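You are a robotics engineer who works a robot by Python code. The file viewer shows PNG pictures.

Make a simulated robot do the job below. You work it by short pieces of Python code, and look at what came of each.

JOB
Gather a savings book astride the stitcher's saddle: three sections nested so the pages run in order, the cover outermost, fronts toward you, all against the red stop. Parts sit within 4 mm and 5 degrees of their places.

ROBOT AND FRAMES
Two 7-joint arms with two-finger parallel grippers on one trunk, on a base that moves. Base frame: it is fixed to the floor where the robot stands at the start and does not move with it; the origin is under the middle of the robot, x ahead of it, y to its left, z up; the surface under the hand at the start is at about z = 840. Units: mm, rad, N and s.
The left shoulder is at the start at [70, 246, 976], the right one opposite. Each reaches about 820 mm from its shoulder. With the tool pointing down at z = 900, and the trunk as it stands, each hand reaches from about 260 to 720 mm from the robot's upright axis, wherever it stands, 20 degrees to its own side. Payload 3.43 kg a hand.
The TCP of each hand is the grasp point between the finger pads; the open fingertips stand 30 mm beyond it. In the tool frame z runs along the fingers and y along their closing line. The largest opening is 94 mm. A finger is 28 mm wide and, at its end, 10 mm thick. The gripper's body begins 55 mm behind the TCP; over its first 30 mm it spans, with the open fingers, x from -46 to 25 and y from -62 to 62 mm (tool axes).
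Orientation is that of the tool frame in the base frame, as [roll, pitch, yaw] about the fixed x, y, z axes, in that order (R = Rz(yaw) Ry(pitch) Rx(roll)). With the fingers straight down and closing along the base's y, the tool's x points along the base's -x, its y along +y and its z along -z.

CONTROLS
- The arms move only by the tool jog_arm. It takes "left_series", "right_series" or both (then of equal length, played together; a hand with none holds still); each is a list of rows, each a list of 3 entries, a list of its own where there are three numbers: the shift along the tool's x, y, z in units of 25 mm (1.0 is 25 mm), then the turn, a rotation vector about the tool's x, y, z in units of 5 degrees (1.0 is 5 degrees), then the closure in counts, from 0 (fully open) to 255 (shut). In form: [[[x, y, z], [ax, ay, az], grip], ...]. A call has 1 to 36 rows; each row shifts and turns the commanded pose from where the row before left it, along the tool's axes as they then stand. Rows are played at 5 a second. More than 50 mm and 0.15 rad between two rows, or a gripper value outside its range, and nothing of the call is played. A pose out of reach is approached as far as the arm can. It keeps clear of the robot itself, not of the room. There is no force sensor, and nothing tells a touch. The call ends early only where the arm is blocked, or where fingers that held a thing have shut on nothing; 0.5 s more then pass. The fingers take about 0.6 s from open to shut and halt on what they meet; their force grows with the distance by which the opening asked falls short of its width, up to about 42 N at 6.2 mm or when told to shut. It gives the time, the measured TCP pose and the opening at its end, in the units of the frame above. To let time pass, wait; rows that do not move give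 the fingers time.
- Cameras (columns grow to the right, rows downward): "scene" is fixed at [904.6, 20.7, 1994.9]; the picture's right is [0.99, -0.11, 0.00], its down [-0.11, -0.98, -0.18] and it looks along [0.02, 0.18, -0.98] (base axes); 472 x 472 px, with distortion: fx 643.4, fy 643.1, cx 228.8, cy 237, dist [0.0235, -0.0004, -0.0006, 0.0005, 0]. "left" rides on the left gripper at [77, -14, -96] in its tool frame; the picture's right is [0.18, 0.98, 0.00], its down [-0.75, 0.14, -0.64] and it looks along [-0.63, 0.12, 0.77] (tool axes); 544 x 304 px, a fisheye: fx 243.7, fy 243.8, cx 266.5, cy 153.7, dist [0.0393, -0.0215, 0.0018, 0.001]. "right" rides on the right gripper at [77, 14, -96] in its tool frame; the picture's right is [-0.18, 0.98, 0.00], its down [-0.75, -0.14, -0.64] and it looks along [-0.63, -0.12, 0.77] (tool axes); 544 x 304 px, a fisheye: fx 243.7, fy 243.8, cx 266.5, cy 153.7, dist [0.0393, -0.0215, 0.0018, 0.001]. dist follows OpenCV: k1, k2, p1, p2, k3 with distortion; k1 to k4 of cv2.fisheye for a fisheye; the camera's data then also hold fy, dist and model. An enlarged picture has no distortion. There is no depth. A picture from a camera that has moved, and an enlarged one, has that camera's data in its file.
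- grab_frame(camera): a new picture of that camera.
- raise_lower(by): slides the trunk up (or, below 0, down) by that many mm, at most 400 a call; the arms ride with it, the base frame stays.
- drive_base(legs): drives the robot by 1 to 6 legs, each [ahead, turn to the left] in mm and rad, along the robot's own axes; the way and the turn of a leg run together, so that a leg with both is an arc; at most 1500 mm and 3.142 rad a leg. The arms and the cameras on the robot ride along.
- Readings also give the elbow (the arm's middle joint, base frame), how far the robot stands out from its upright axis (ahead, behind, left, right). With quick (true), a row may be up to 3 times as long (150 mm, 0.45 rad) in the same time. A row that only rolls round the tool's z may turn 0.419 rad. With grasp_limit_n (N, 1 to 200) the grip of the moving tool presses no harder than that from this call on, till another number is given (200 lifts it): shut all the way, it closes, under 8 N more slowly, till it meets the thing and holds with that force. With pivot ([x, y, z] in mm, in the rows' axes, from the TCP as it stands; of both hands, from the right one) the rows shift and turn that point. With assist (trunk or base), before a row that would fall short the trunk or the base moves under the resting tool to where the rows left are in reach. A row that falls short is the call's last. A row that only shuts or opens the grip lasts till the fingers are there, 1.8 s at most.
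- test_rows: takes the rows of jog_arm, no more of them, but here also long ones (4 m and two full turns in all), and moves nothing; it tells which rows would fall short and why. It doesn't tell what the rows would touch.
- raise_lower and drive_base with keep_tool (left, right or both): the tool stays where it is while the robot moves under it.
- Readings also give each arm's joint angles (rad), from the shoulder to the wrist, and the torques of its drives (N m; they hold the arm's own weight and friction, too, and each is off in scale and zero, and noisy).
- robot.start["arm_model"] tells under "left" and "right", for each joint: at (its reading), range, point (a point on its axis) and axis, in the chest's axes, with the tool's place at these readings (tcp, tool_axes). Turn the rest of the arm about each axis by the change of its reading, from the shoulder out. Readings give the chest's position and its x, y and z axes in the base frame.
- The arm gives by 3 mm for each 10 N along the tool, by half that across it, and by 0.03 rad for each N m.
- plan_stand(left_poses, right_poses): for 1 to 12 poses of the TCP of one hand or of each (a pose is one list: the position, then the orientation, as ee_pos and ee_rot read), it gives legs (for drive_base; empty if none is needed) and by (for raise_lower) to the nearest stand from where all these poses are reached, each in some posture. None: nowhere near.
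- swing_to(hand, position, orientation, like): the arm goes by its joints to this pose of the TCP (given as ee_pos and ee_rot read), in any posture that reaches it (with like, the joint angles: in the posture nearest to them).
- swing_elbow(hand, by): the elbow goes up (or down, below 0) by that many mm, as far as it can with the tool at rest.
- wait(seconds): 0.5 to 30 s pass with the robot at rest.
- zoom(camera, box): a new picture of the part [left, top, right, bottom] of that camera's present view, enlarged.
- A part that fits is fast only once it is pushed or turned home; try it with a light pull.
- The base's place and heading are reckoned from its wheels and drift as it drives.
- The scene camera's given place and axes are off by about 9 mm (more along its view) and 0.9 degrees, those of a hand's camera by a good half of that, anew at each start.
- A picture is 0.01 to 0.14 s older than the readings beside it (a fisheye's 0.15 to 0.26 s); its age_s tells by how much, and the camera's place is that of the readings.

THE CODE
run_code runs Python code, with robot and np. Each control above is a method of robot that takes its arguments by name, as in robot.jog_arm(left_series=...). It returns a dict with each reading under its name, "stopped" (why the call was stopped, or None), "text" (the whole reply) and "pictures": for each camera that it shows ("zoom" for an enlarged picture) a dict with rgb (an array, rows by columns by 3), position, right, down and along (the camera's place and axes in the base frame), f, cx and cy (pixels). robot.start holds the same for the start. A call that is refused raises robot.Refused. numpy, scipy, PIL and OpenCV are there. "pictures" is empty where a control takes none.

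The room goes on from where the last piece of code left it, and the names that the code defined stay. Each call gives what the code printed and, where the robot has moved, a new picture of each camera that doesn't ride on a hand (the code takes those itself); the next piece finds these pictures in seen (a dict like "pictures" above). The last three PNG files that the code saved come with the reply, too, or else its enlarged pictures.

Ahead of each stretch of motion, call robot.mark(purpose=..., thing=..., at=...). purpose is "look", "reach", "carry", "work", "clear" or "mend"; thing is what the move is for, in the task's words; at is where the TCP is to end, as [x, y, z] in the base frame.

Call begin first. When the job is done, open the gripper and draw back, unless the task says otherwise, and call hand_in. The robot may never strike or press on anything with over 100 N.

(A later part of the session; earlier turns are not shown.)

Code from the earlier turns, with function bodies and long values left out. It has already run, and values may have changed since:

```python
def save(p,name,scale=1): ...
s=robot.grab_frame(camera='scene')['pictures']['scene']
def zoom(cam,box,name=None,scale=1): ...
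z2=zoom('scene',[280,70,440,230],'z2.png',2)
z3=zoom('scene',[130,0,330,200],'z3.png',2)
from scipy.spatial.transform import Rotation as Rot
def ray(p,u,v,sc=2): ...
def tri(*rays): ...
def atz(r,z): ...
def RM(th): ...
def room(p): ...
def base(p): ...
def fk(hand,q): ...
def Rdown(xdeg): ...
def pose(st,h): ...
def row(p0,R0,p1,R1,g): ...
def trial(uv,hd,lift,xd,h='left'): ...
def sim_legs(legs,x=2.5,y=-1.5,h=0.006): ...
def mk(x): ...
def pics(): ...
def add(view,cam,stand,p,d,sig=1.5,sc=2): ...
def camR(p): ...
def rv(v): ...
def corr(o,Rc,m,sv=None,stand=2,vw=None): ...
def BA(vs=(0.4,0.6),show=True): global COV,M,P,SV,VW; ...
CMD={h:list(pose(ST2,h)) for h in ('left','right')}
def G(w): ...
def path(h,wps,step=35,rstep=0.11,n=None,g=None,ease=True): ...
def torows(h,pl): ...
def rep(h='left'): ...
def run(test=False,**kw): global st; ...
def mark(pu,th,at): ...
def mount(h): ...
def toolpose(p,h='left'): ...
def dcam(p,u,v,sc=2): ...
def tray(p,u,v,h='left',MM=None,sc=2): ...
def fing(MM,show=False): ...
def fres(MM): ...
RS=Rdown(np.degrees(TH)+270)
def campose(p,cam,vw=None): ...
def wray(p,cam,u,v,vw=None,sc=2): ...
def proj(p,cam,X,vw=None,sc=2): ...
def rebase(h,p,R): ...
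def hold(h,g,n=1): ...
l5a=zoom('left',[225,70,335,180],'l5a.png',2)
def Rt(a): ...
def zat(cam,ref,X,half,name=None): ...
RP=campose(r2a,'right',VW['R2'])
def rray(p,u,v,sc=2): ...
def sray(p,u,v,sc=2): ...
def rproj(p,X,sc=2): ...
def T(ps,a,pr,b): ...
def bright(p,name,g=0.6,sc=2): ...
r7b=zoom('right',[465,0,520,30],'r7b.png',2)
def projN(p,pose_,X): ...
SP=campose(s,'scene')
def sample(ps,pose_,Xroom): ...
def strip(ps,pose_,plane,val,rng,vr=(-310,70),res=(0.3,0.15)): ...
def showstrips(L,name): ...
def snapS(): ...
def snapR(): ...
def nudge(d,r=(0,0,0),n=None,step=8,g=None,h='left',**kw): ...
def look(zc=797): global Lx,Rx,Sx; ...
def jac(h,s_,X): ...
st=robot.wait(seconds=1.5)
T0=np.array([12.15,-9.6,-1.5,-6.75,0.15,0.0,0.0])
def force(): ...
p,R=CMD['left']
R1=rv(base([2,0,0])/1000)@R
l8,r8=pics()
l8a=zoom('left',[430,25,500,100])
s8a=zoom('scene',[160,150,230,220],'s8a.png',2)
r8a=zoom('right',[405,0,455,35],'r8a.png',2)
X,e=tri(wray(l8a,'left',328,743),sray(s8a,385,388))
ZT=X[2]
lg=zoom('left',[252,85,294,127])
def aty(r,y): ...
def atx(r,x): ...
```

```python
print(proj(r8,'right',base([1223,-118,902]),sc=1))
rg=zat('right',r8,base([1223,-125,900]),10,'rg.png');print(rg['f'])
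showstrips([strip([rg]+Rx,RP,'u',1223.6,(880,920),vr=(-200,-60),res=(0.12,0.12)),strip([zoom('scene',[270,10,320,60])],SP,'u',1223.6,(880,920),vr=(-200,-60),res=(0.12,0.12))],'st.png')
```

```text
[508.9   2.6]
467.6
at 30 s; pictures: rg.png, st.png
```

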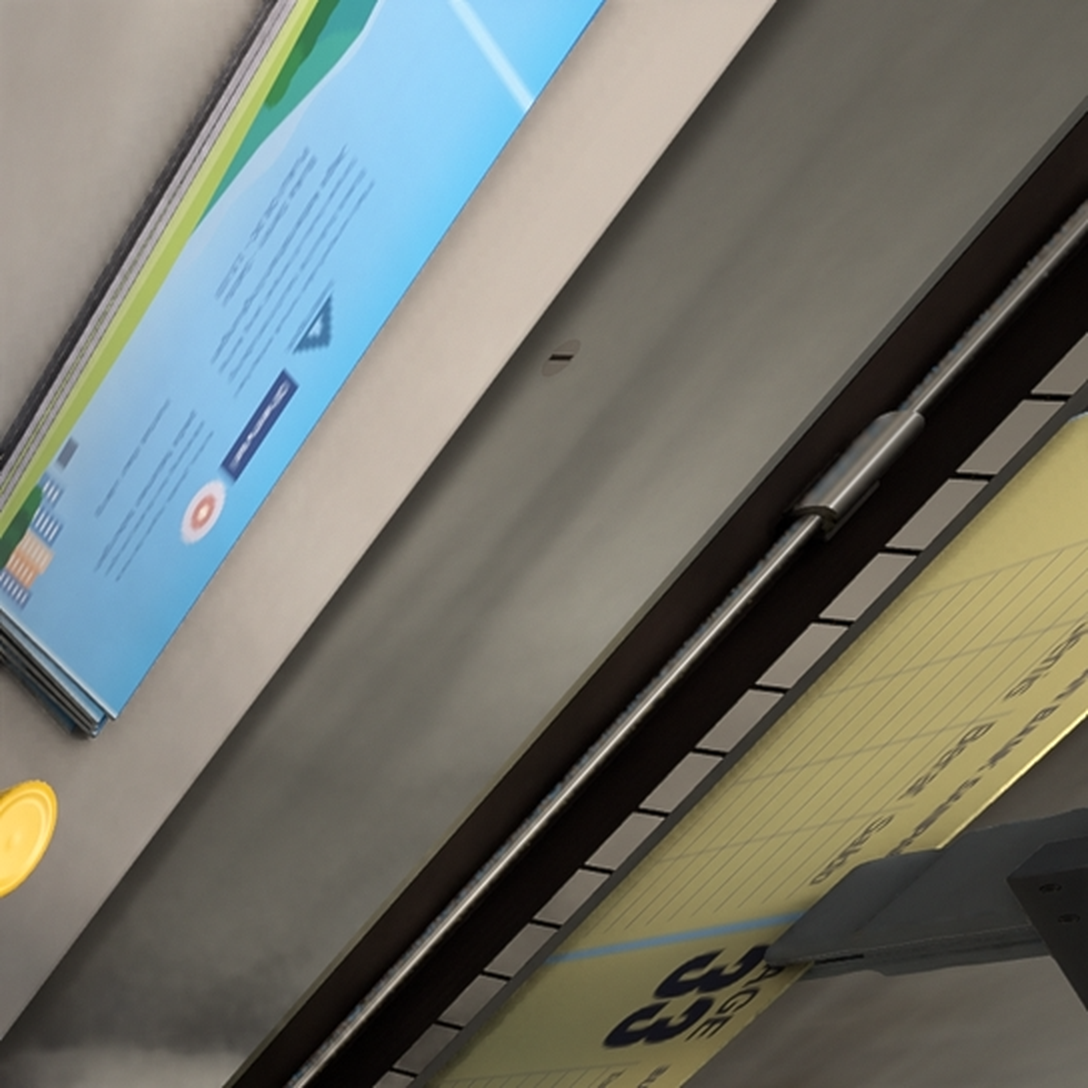

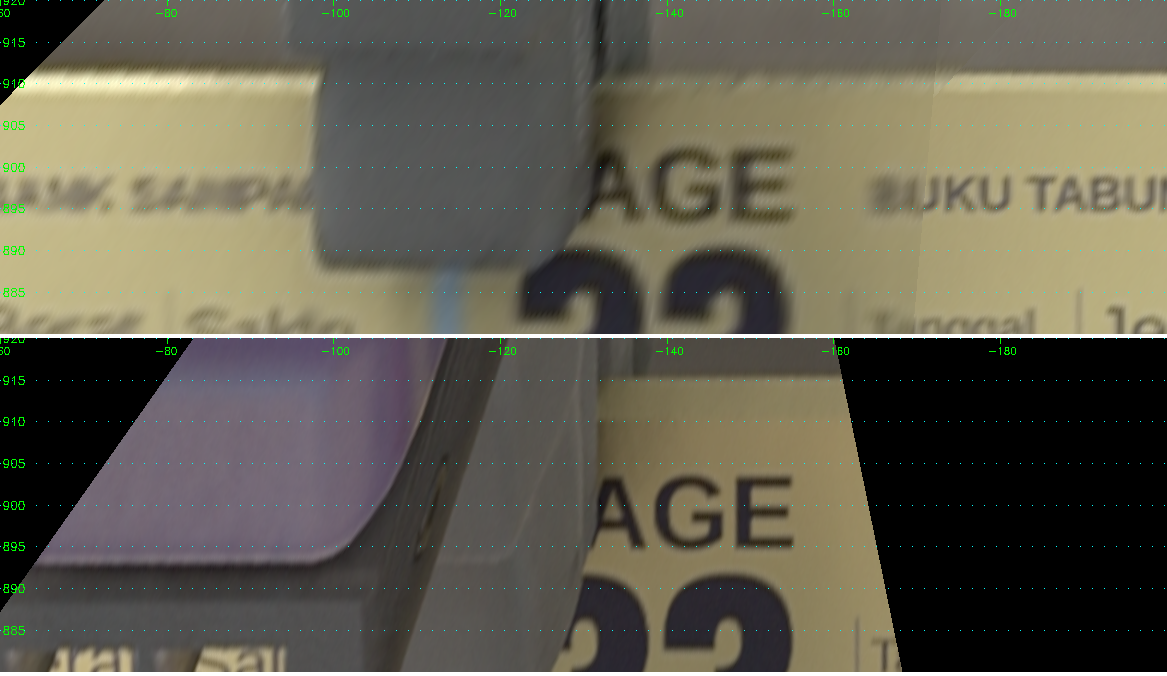

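```python
p,R=CMD['left'];print(room(p),room(Rot.from_matrix(R@RS.T).as_rotvec()*1000))
mark('mend','the innermost section (page 33): grip it anew, shallower',base([1022,-112,840]))
R1=rv(base([3,0,-3])/1000)@RS
ok=run(left=path('left',[(base([1223,-114,940]),R1),(base([1170,-110,940]),R1),(base([1045,-112,880]),R1),(base([1023,-112,850]),R1),(base([1022,-112,835.5]),R1)],step=22))
if ok:
    run(left=[(CMD['left'][0],R1,G(7)),(base([1022,-112,839.7]),R1,G(7))],grasp_limit_n=200)
    l9,r9=pics()
    lg=zoom('left',[235,60,315,140]);bright(lg,'lg.png',0.6)
    rg=zat('right',r9,base([1022,-150,815]),14,'rg.png')
    sg=zat('scene',s,base([1022,-255,760]),30,'sg.png')
```

```text
[1225.5 -118.6  925.7] [ 3.   0.  -3.1]
left t 33.0 room [1021.1 -111.   832. ] err [-0.9  1.  -3.5] rot err mrad [-4.   1.6  5.6] w 0.6 q [2.443, 0.401, -0.511, 2.108, 0.3, -0.293, 1.773] chest z 1156.9
left t 34.0 room [1020.4 -113.2  837.6] err [-1.6 -1.2 -2.1] rot err mrad [-4.  -0.6  5.6] w 7.3 q [2.457, 0.393, -0.518, 2.114, 0.304, -0.304, 1.775] chest z 1156.9
Traceback (most recent call last):
  File "code39", line 10, in <module>
    rg=zat('right',r9,base([1022,-150,815]),14,'rg.png')
  File "code27", line 10, in zat
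    return zoom(cam,b,name,2)
  File "code2", line 3, in zoom
    z=robot.zoom(camera=cam,box=box)['pictures']['zoom']
      ~~~~~~~~~~^^^^^^^^^^^^^^^^^^^^
Refused: -23 is not a number from 0 to 304
at 34 s; pictures: scene, l.png, r.png, lg.png
```

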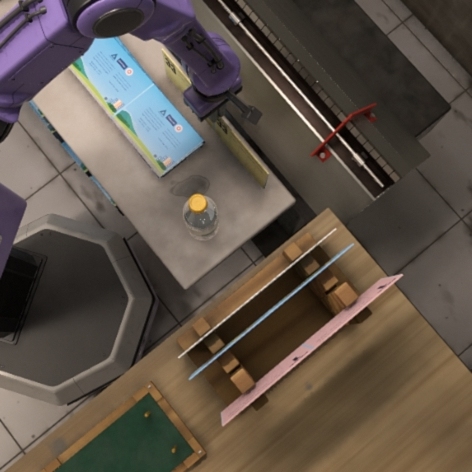

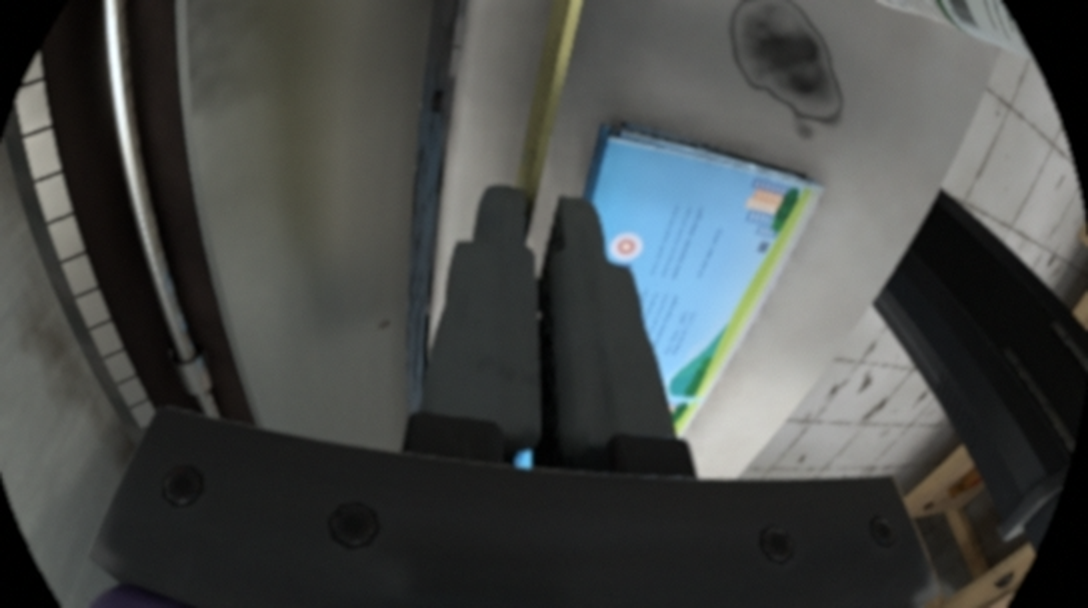

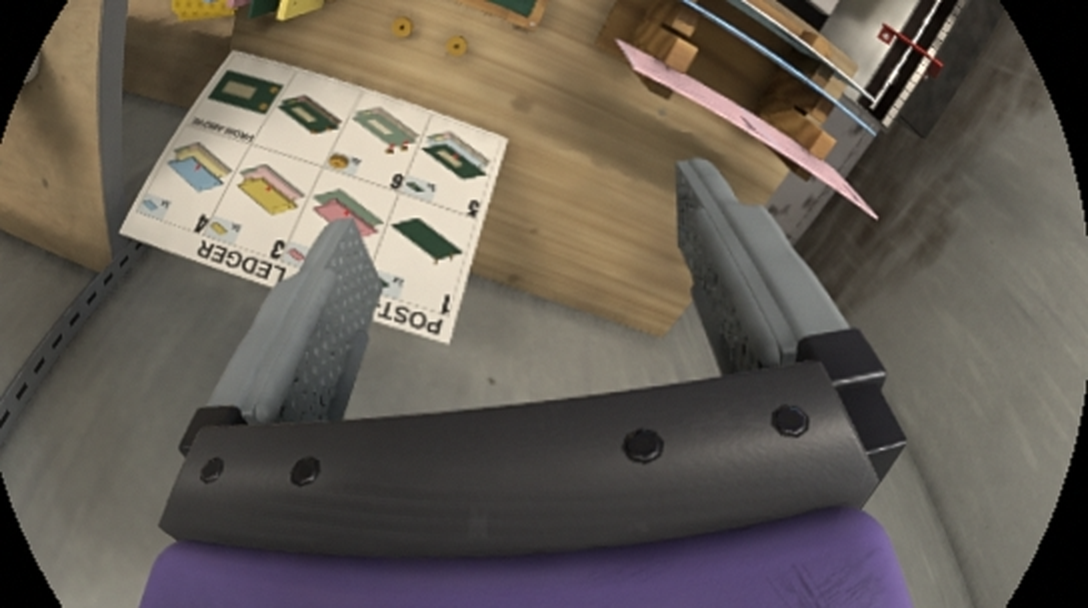

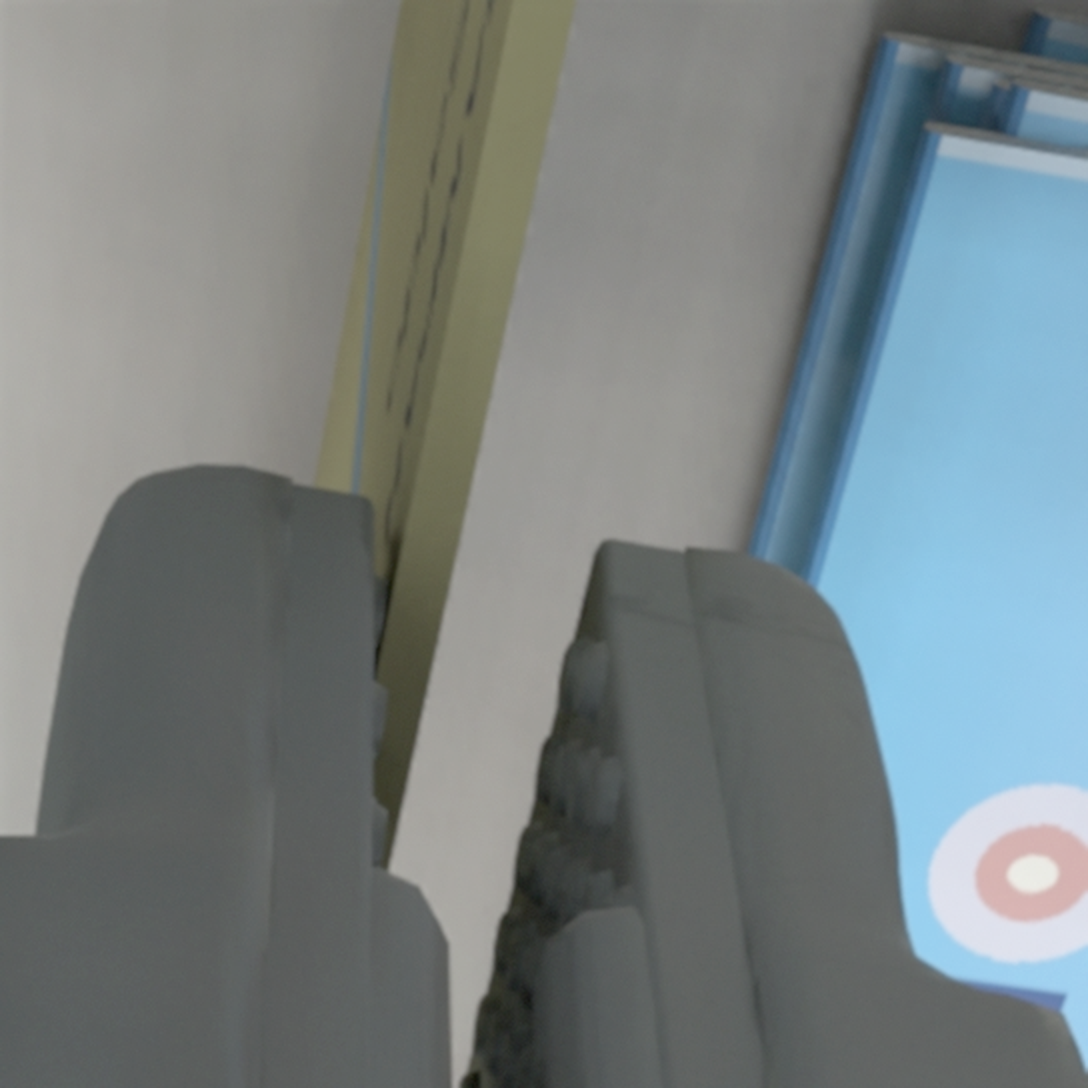

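```python
sg=zat('scene',s,base([1022,-268,760]),16,'sg.png')
sg2=zat('scene',s,base([1022,-135,810]),22,'sg2.png')
print(room(toolpose(l9)[0]),room(toolpose(lg)[0]))
for z in (16,18,20):
    print(z,atz(tray(lg,510,0),z),atz(tray(lg,577,0),z),atz(tray(lg,390,600),z),atz(tray(lg,447,600),z))
print(atz(tray(lg,402,0),129),atz(tray(lg,315,480),129))
rg=zoom('right',[400,0,450,14],'rg.png',2)
```

```text
[1021.9 -110.5  836.3] [1021.9 -110.5  836.3]
16 [36.  -3.9 16. ] [36.4 -1.7 16. ] [14.2 -3.8 16. ] [14.6 -1.8 16. ]
18 [35.4 -3.7 18. ] [35.9 -1.5 18. ] [13.2 -3.7 18. ] [13.6 -1.5 18. ]
20 [34.8 -3.5 20. ] [35.3 -1.3 20. ] [12.2 -3.5 20. ] [12.6 -1.3 20. ]
[  0.9  -0.6 129. ] [-34.6  -0.7 129. ]
at 34 s; pictures: sg.png, sg2.png, rg.png
```

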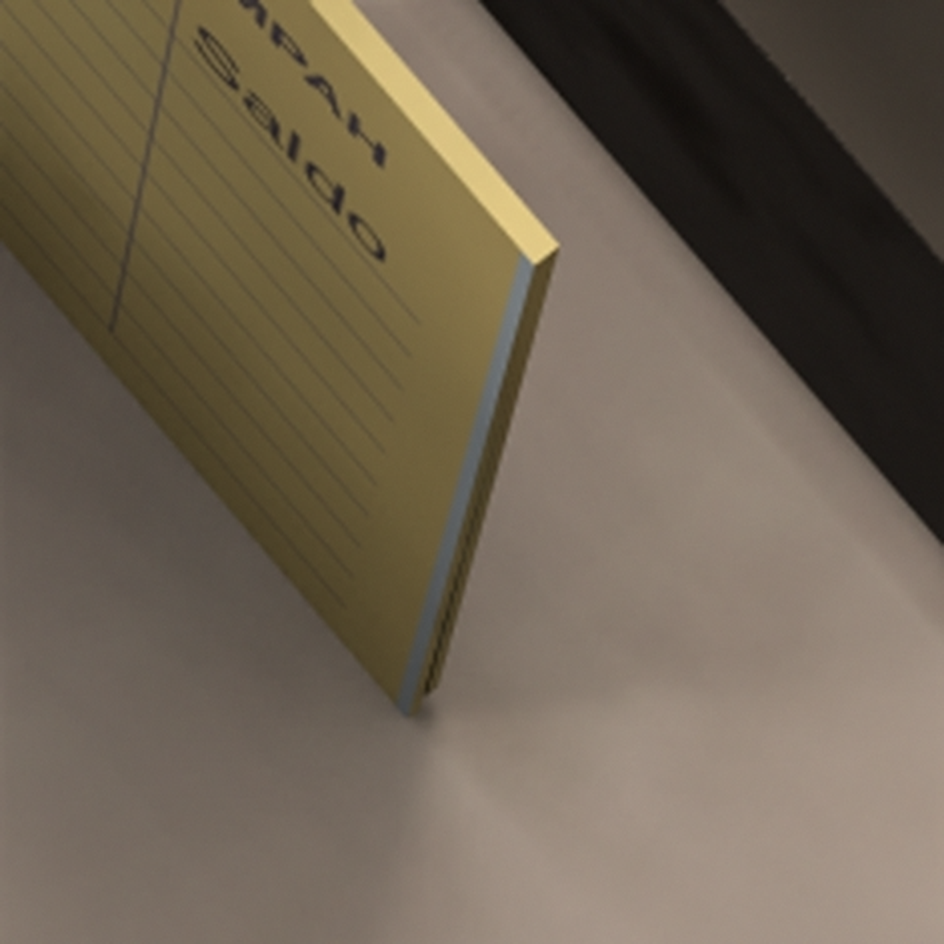

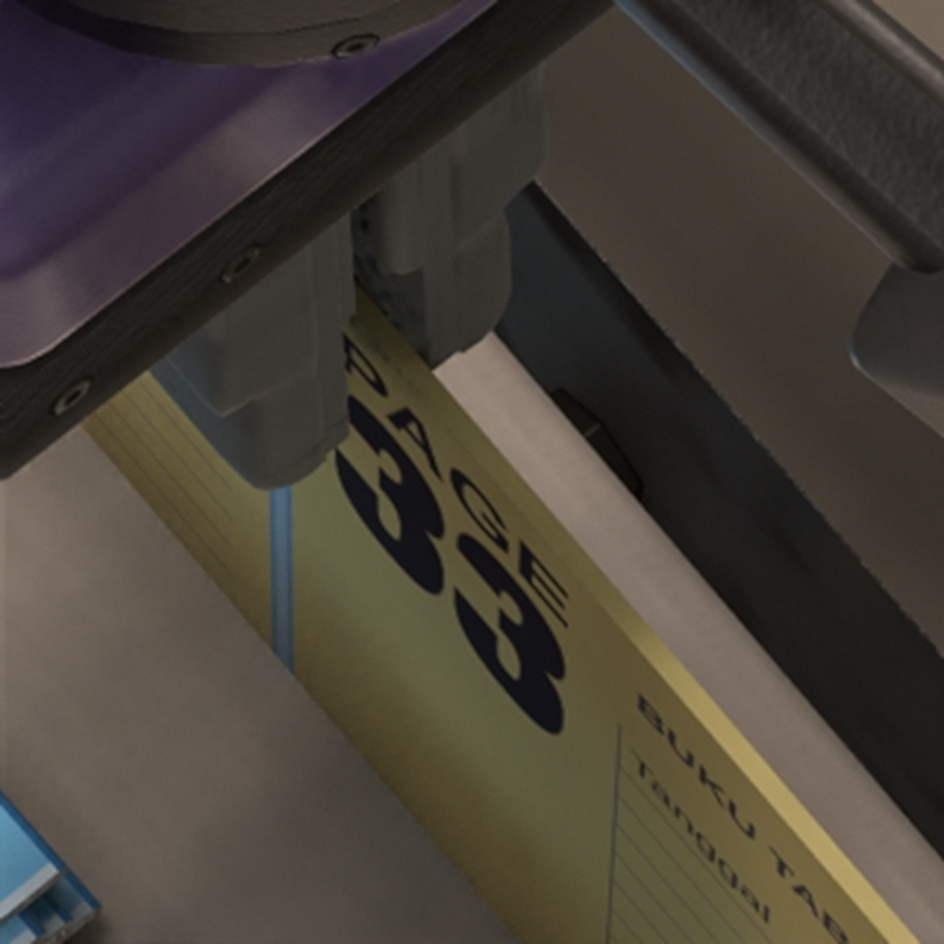

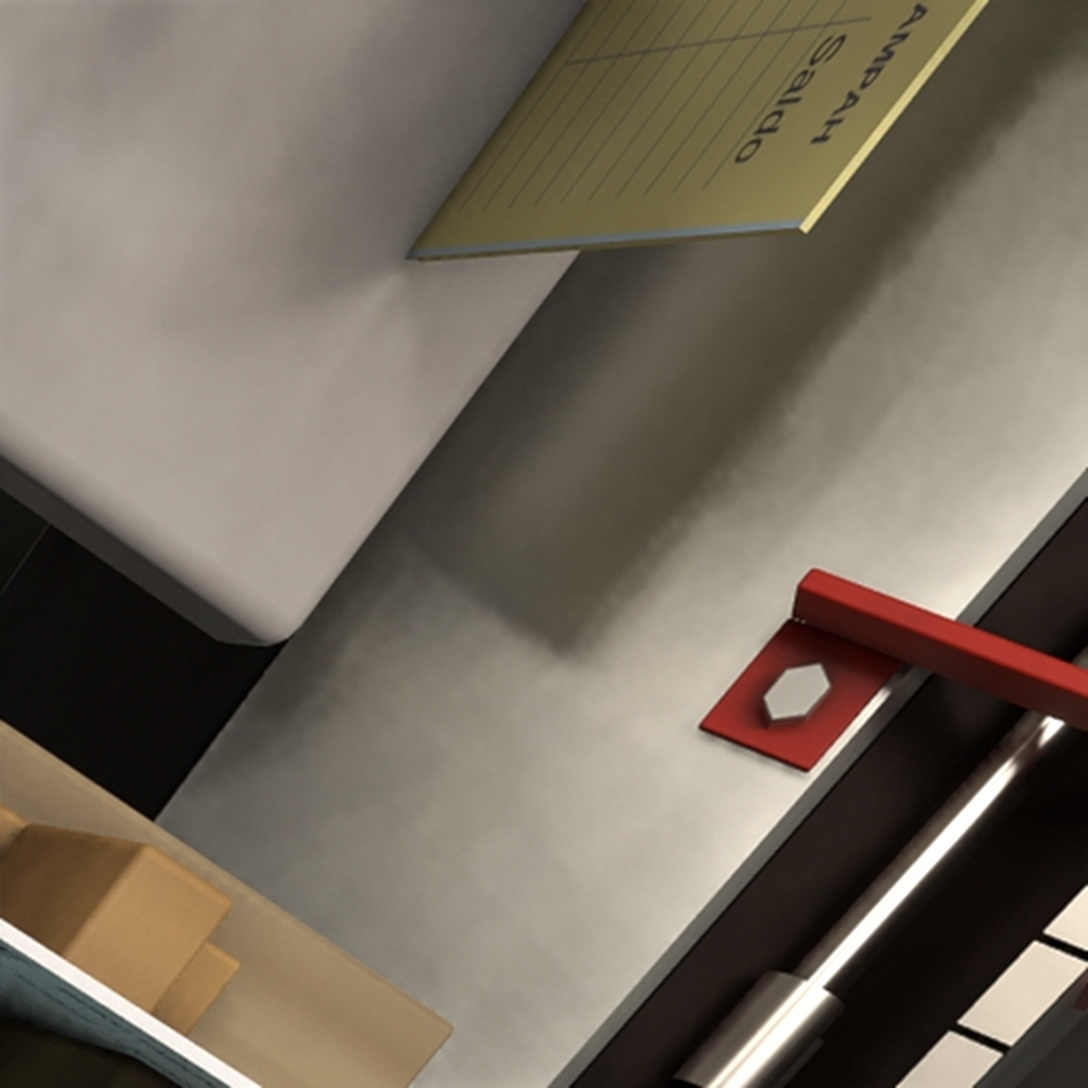

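```python
print(T(sg,(408,717),rg,(407,258)),T(sg,(547,255),rg,(805,231)))
st=robot.wait(seconds=1.5);rep()
sg3=zat('scene',s,base([1022,-268,760]),16,'sg3.png')
lg2=zoom('left',[235,60,315,140]);bright(lg2,'lg.png',0.6)
```

```text
(array([1019.2, -268.8,  702.3]), np.float64(0.05)) (array([1023.8, -268.7,  814.8]), np.float64(0.01))
left t 35.5 room [1020.4 -113.2  837.3] err [-1.6 -1.2 -2.4] rot err mrad [-4.   1.6  5.6] w 7.3 q [2.456, 0.393, -0.518, 2.114, 0.304, -0.305, 1.775] chest z 1156.4
at 36 s; pictures: scene, sg3.png, lg.png
```

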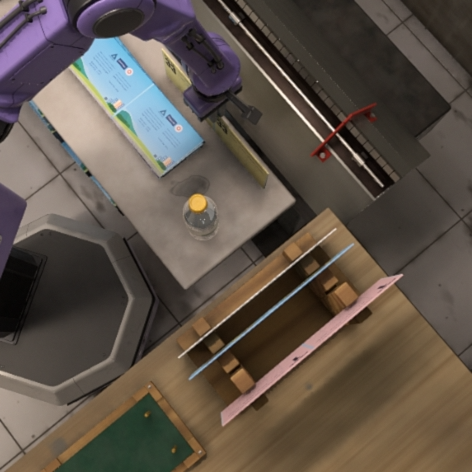

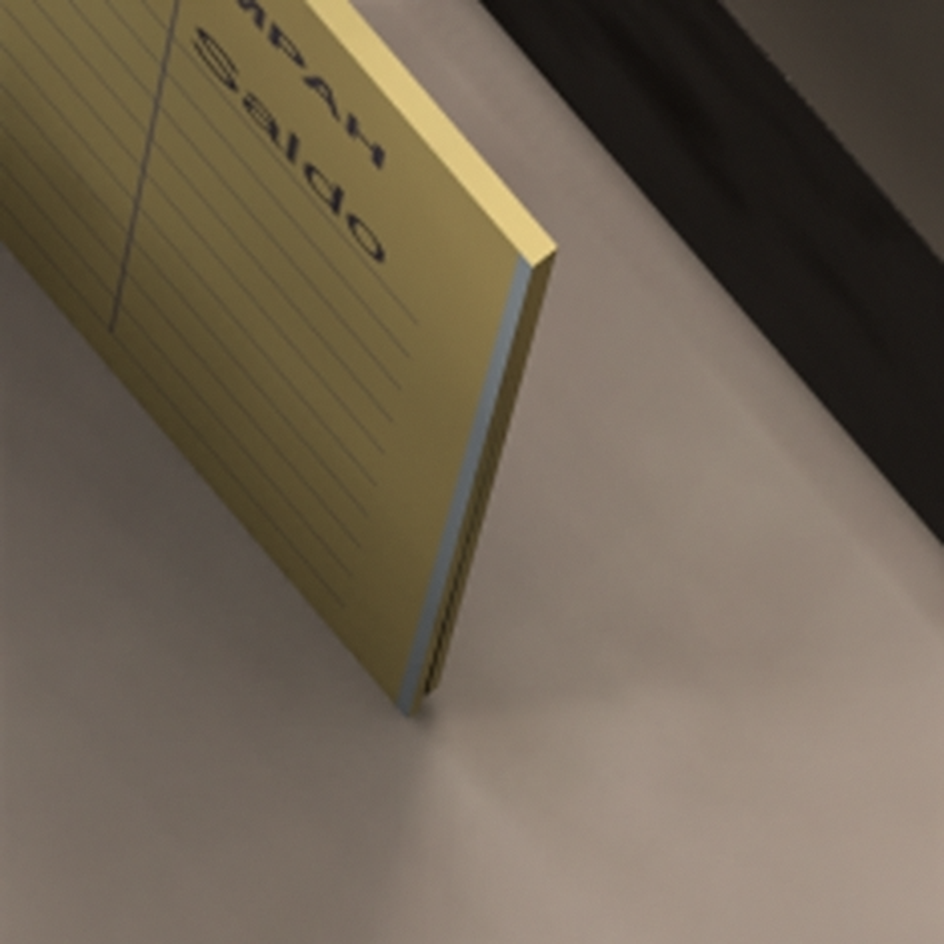

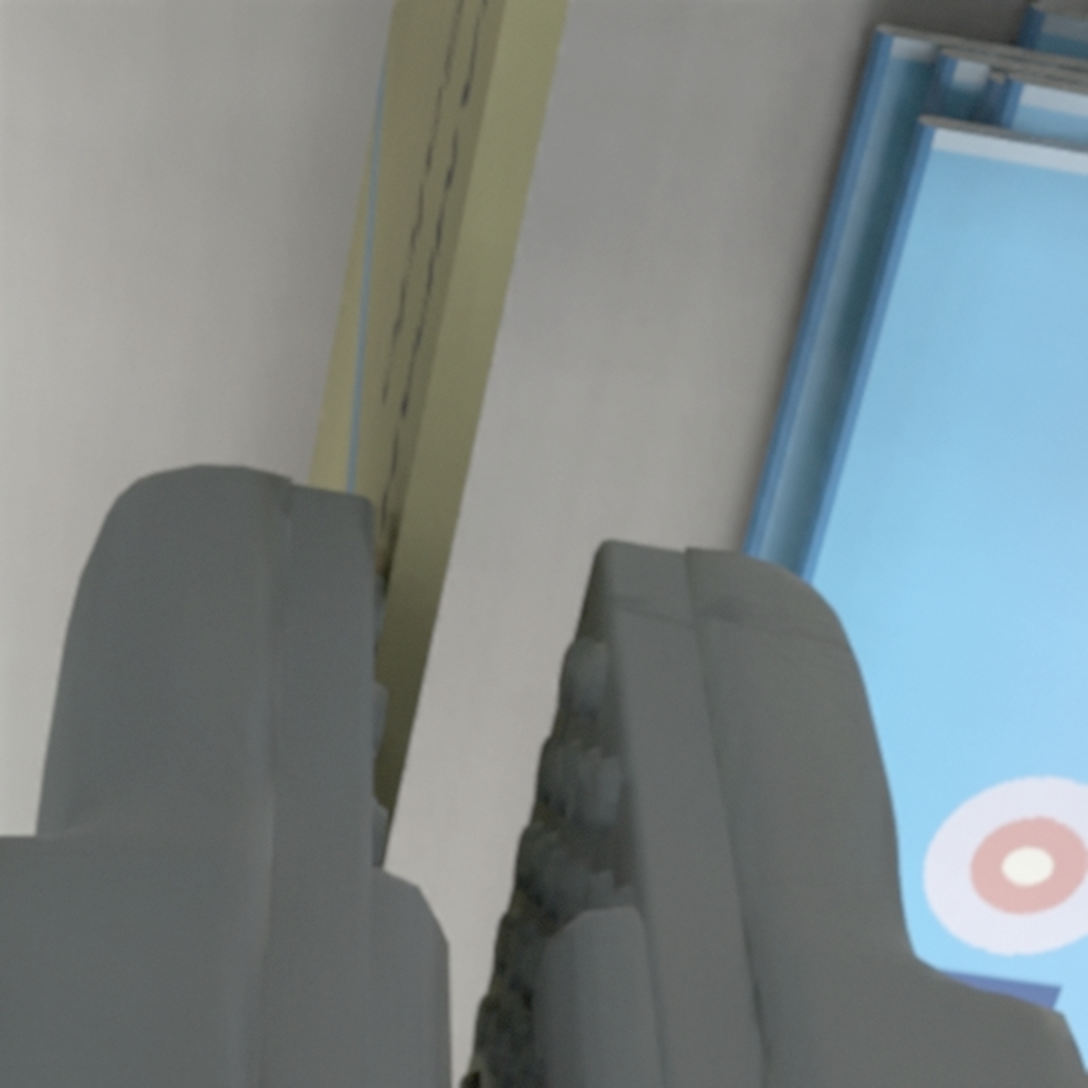

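```python
p,R=CMD['left']
mark('work','the innermost section (page 33): let its back leaf swing open',p+base([20,0,-3.5]))
run(left=path('left',[(p+base([10,0,-1.7]),R),(p+base([20,0,-3.5]),R)],step=5))
sg3=zat('scene',s,base([1032,-268,760]),20,'sg3.png')
lg2=zoom('left',[235,60,315,140]);bright(lg2,'lg.png',0.6)
rg=zoom('right',[400,0,450,14],'rg.png',2)
```

```text
left t 37.1 room [1041.9 -111.3  835.8] err [-0.1  0.7 -0.4] rot err mrad [-4.   1.6  5.6] w 7.3 q [2.438, 0.422, -0.52, 2.039, 0.267, -0.354, 1.82] chest z 1155.7
at 37 s; pictures: scene, sg3.png, lg.png, rg.png
```

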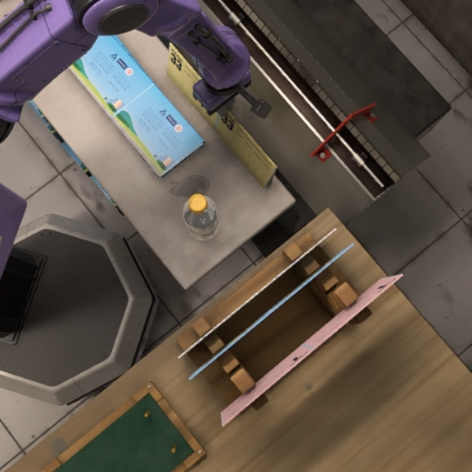

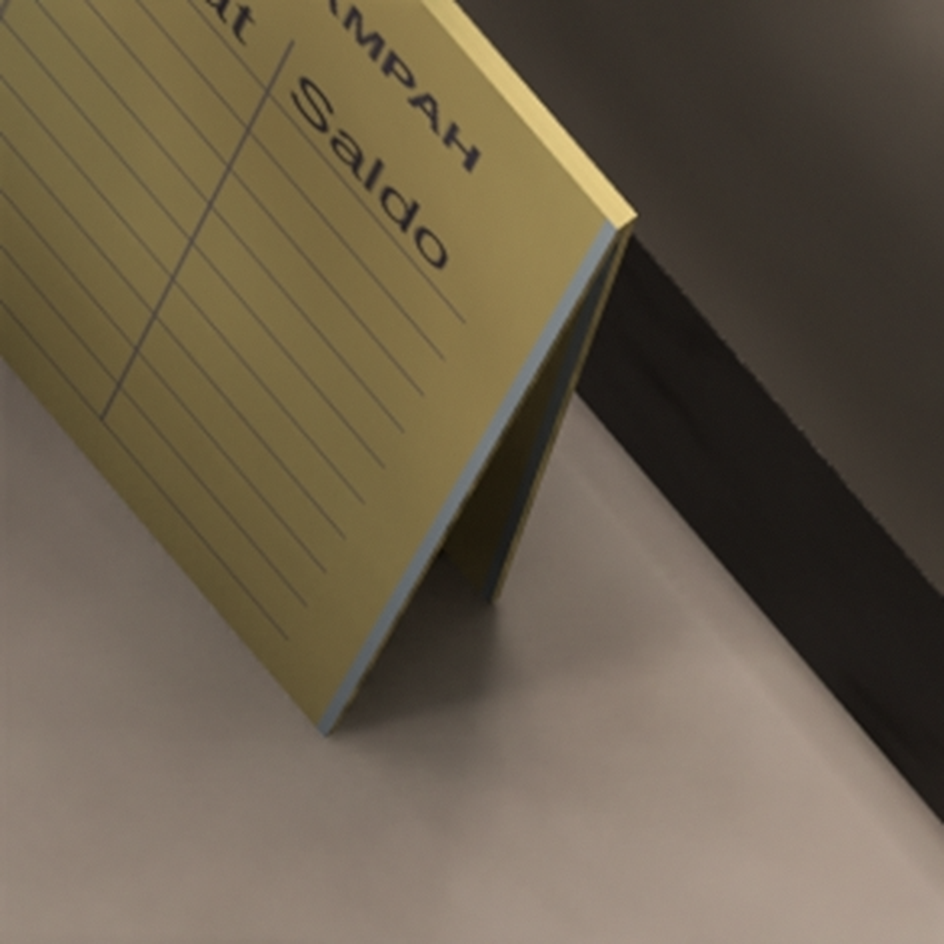

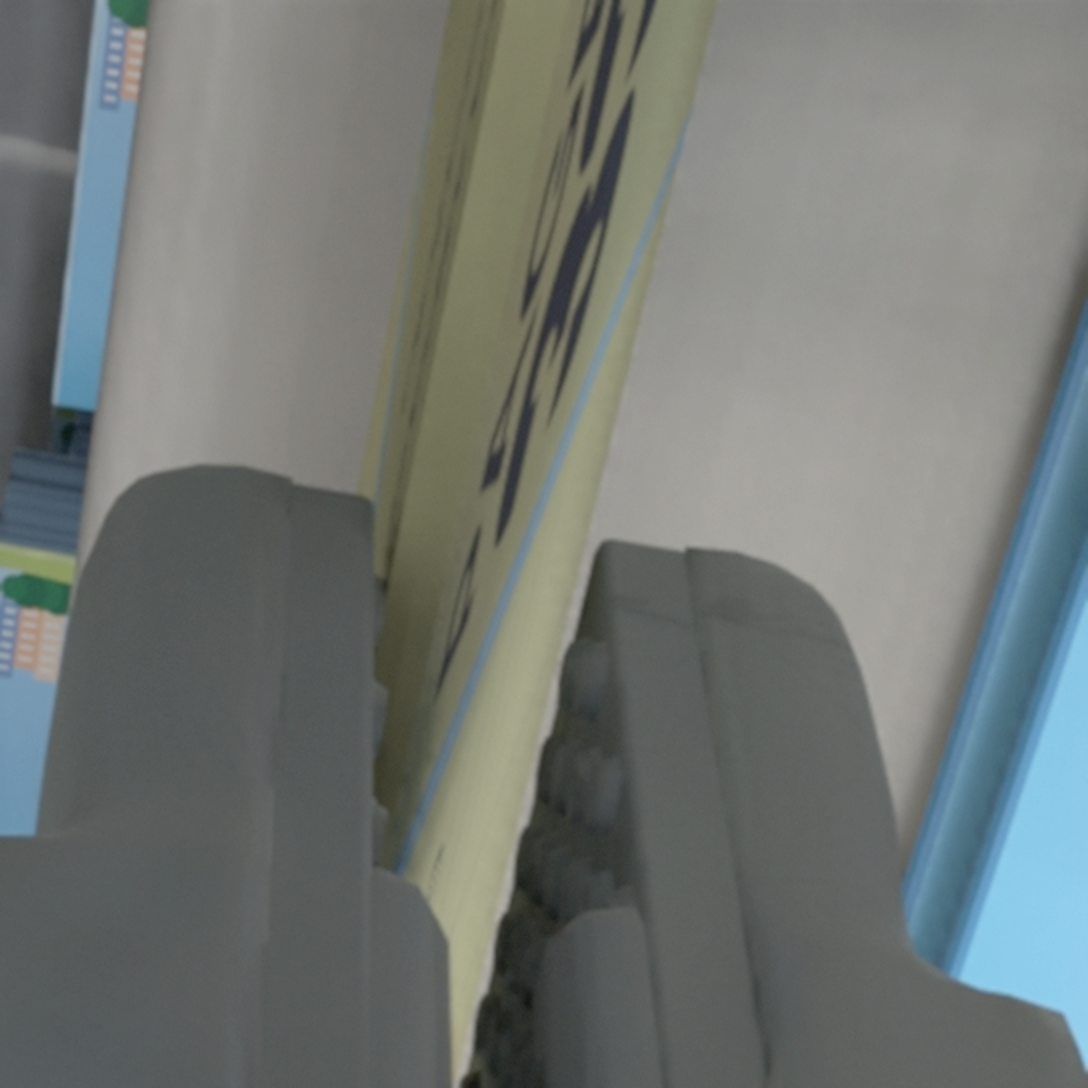

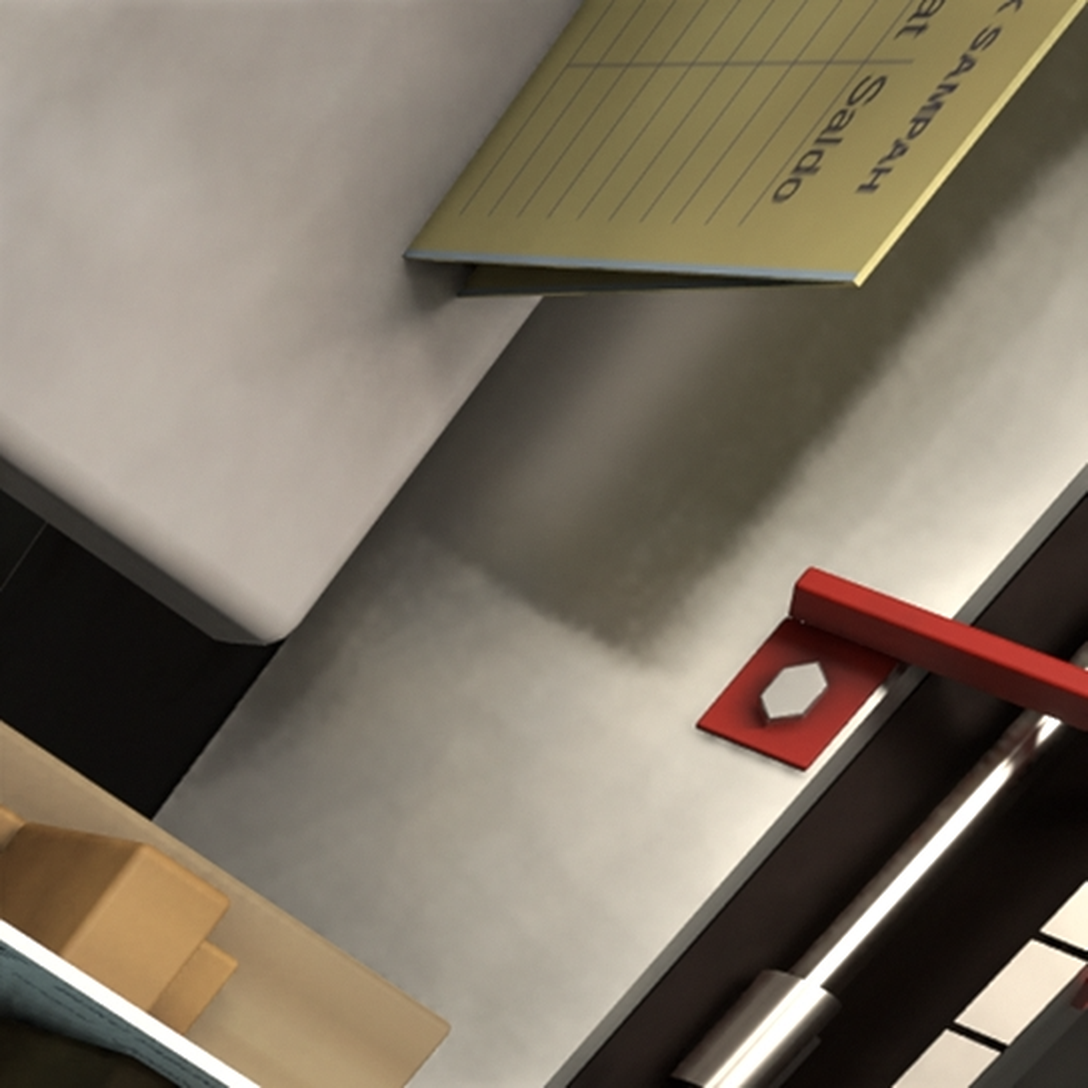

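```python
def atu(r,u): o,d=room(r[0]),room(r[1]);return o+d*(u-o[0])/d[0]
def atv(r,v): o,d=room(r[0]),room(r[1]);return o+d*(v-o[1])/d[1]
print(T(sg3,(326,738),rg,(403,257)),T(sg3,(494,603),rg,(459,296)),T(sg3,(627,223),rg,(858,285)))
print(atu(sray(sg2,463,349),1021.2+7.85),atu(sray(sg2,326,453),1021.2-7.85))
p,R=CMD['left']
mark('mend','the innermost section (page 33): grip it anew, lightly',base([1021.5,-111,838]))
run(left=path('left',[(base([1030,-111,837.5]),R),(base([1021.5,-111,838]),R)],step=6))
run(left=hold('left',251))
sg3=zat('scene',s,base([1022,-268,760]),16,'sg3.png')
lg2=zoom('left',[235,60,315,140]);bright(lg2,'lg.png',0.6)
sg2=zat('scene',s,base([1022,-135,810]),22,'sg2.png')
```

```text
(array([1019.7, -268.3,  699.6]), np.float64(0.06)) (array([1039.2, -267.2,  696.2]), np.float64(0.56)) (array([1044.2, -268. ,  809.6]), np.float64(0.13))
[1029.  -125.8  810.1] [1013.4 -125.9  811. ]
left t 38.4 room [1021.2 -111.6  836.5] err [-0.3 -0.6 -1.5] rot err mrad [-4.  -0.6  5.6] w 7.3 q [2.464, 0.4, -0.517, 2.117, 0.264, -0.298, 1.806] chest z 1155.7
left t 38.9 room [1021.3 -111.6  836.5] err [-0.2 -0.6 -1.5] rot err mrad [-4.  -0.6  5.6] w 0.7 q [2.463, 0.4, -0.517, 2.115, 0.264, -0.3, 1.806] chest z 1155.7
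at 39 s; pictures: scene, sg3.png, lg.png, sg2.png
```

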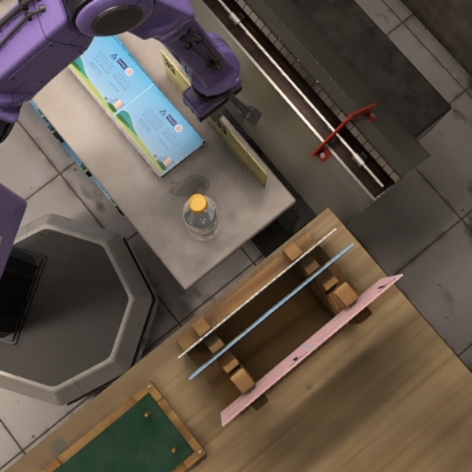

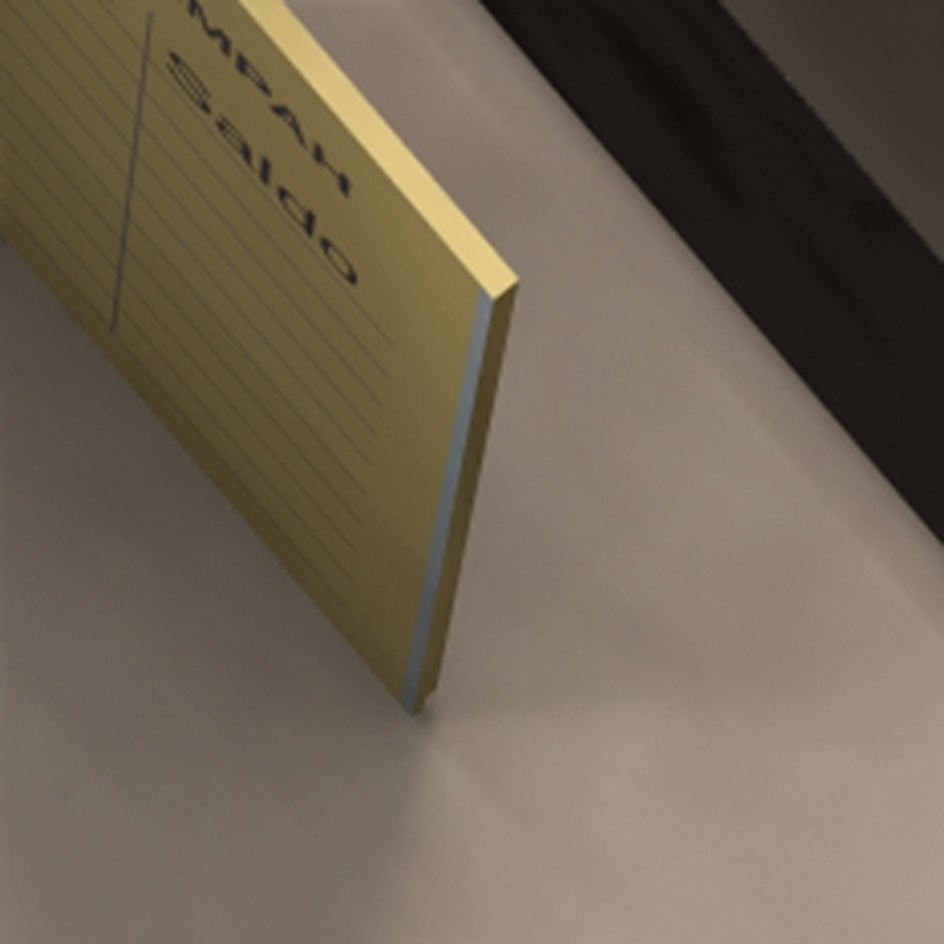

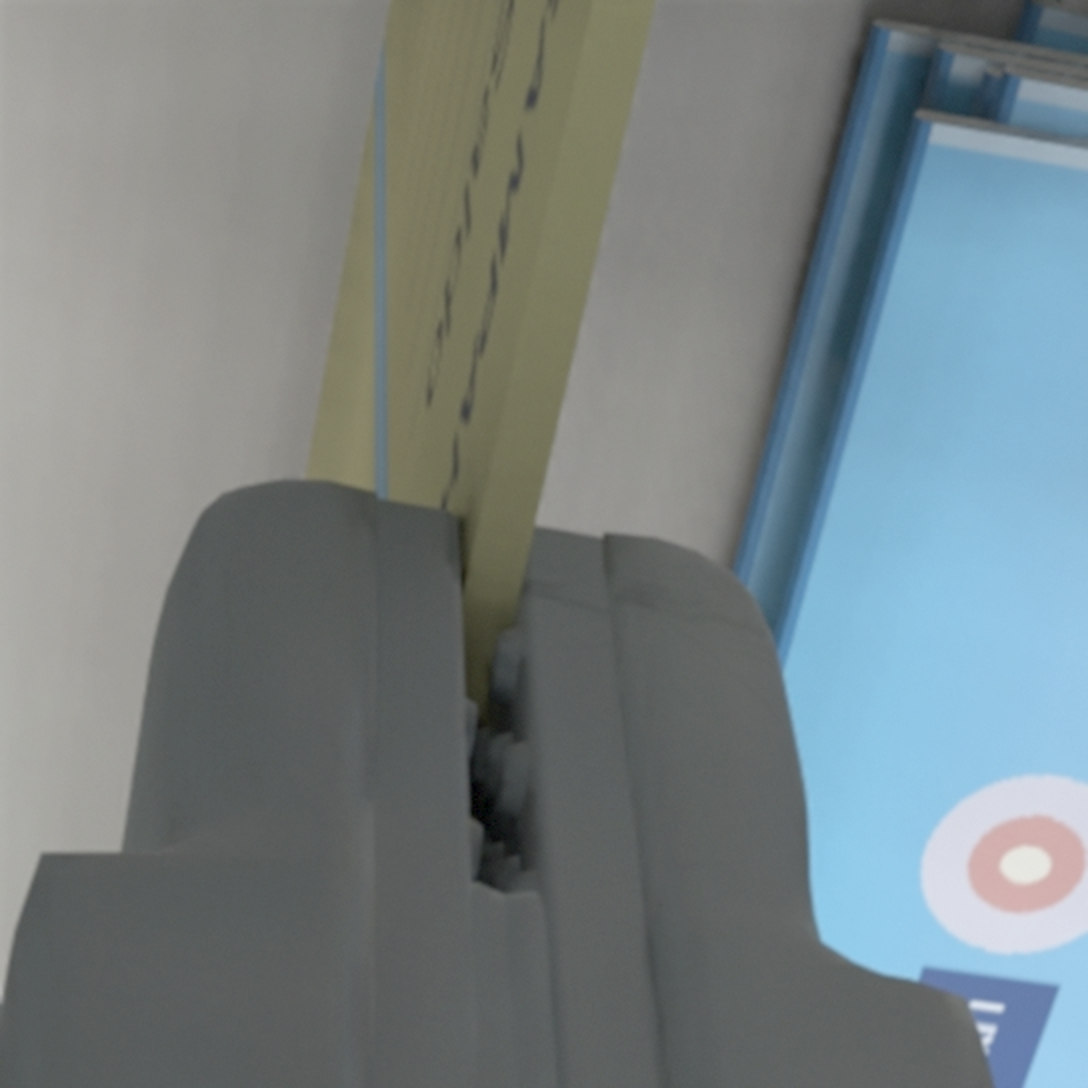

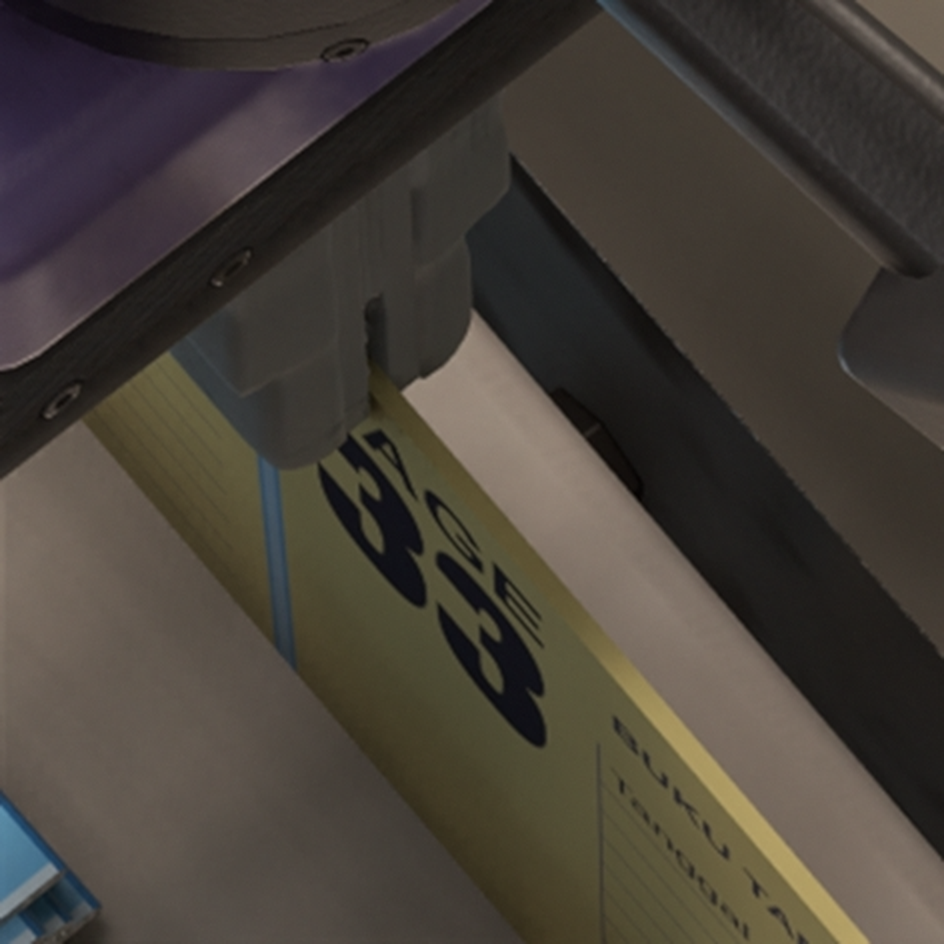

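```python
print(st['text'][:200])
run(left=hold('left',249));print(st['text'][:120])
lg2=zoom('left',[235,60,315,140]);bright(lg2,'lg.png',0.6)
```

```text
time: 38.9
left_ee_pos: [908.2, 480.2, 836.5]
left_ee_rot: [-3.141, -0.001, -0.973]
left_width: 0.7
left_joint angles: [2.463, 0.4, -0.517, 2.115, 0.264, -0.3, 1.806]
left_joint torques: [9.61, -6.53,
left t 39.5 room [1020.7 -110.7  835.7] err [-0.8  0.3 -2.3] rot err mrad [-5.  -0.6  1.6] w 2.0 q [2.464, 0.401, -0.518, 2.119, 0.264, -0.297, 1.805] chest z 1155.7
time: 39.5
left_ee_pos: [907.2, 480.6, 835.7]
left_ee_rot: [-3.141, -0.002, -0.977]
left_width: 2.0
left_joint angles: [
at 40 s; pictures: scene, lg.png
```

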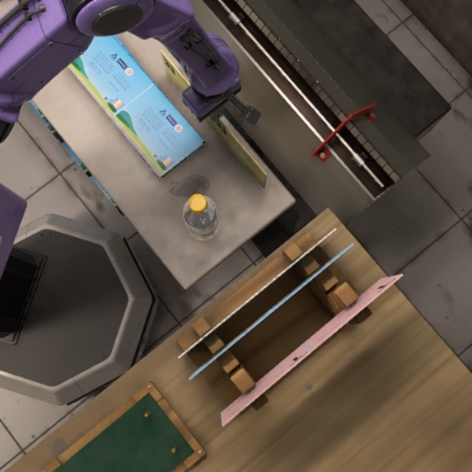

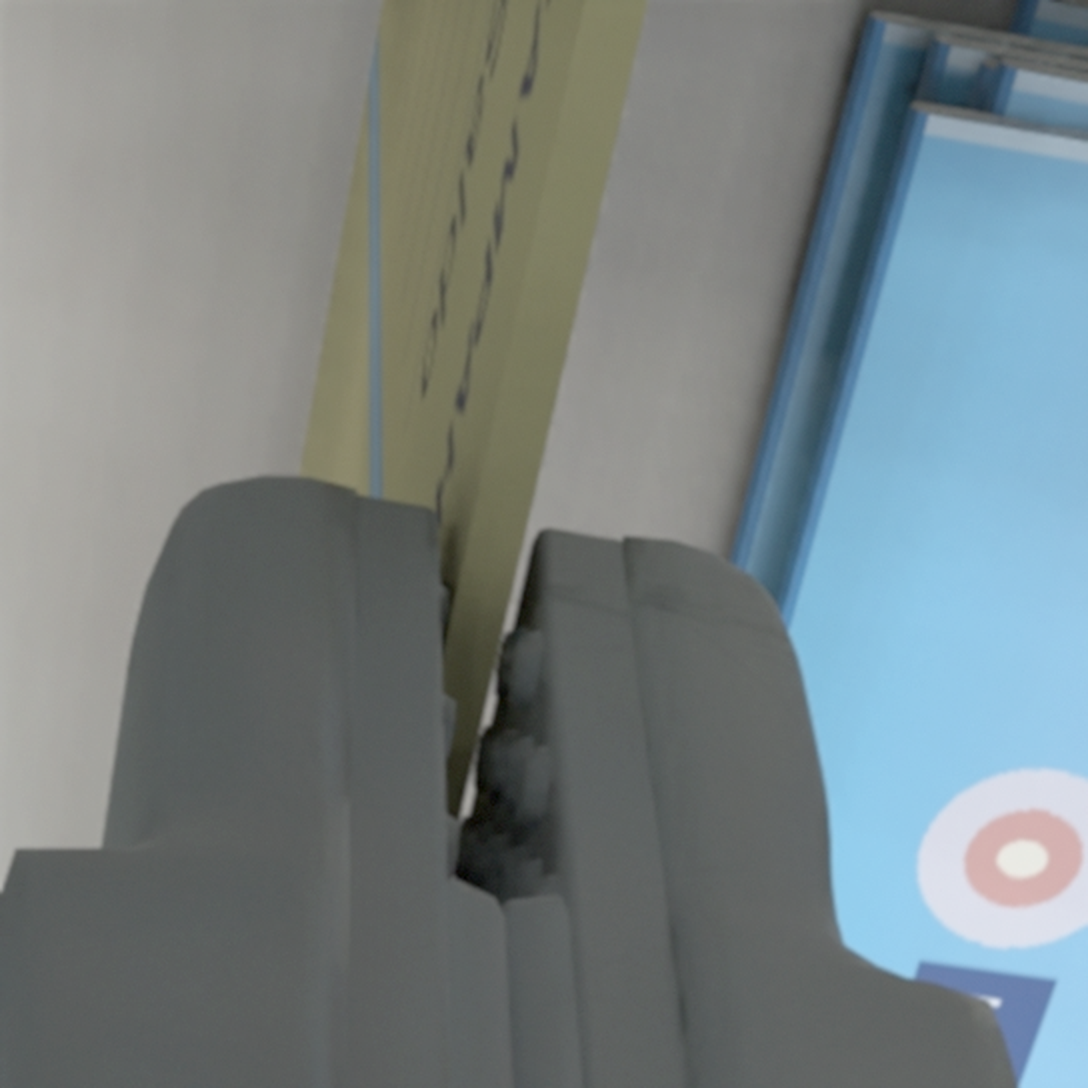

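```python
st=robot.wait(seconds=0.6);rep()
def gap():
    global lg2
    lg2=zoom('left',[252,85,294,127]);bright(lg2,'lg.png',0.5)
gap()
```

```text
left t 40.1 room [1020.7 -110.7  835.7] err [-0.8  0.3 -2.3] rot err mrad [-5.  -0.6  1.6] w 2.1 q [2.464, 0.401, -0.518, 2.119, 0.264, -0.297, 1.805] chest z 1155.7
at 40 s; pictures: scene, lg.png
```

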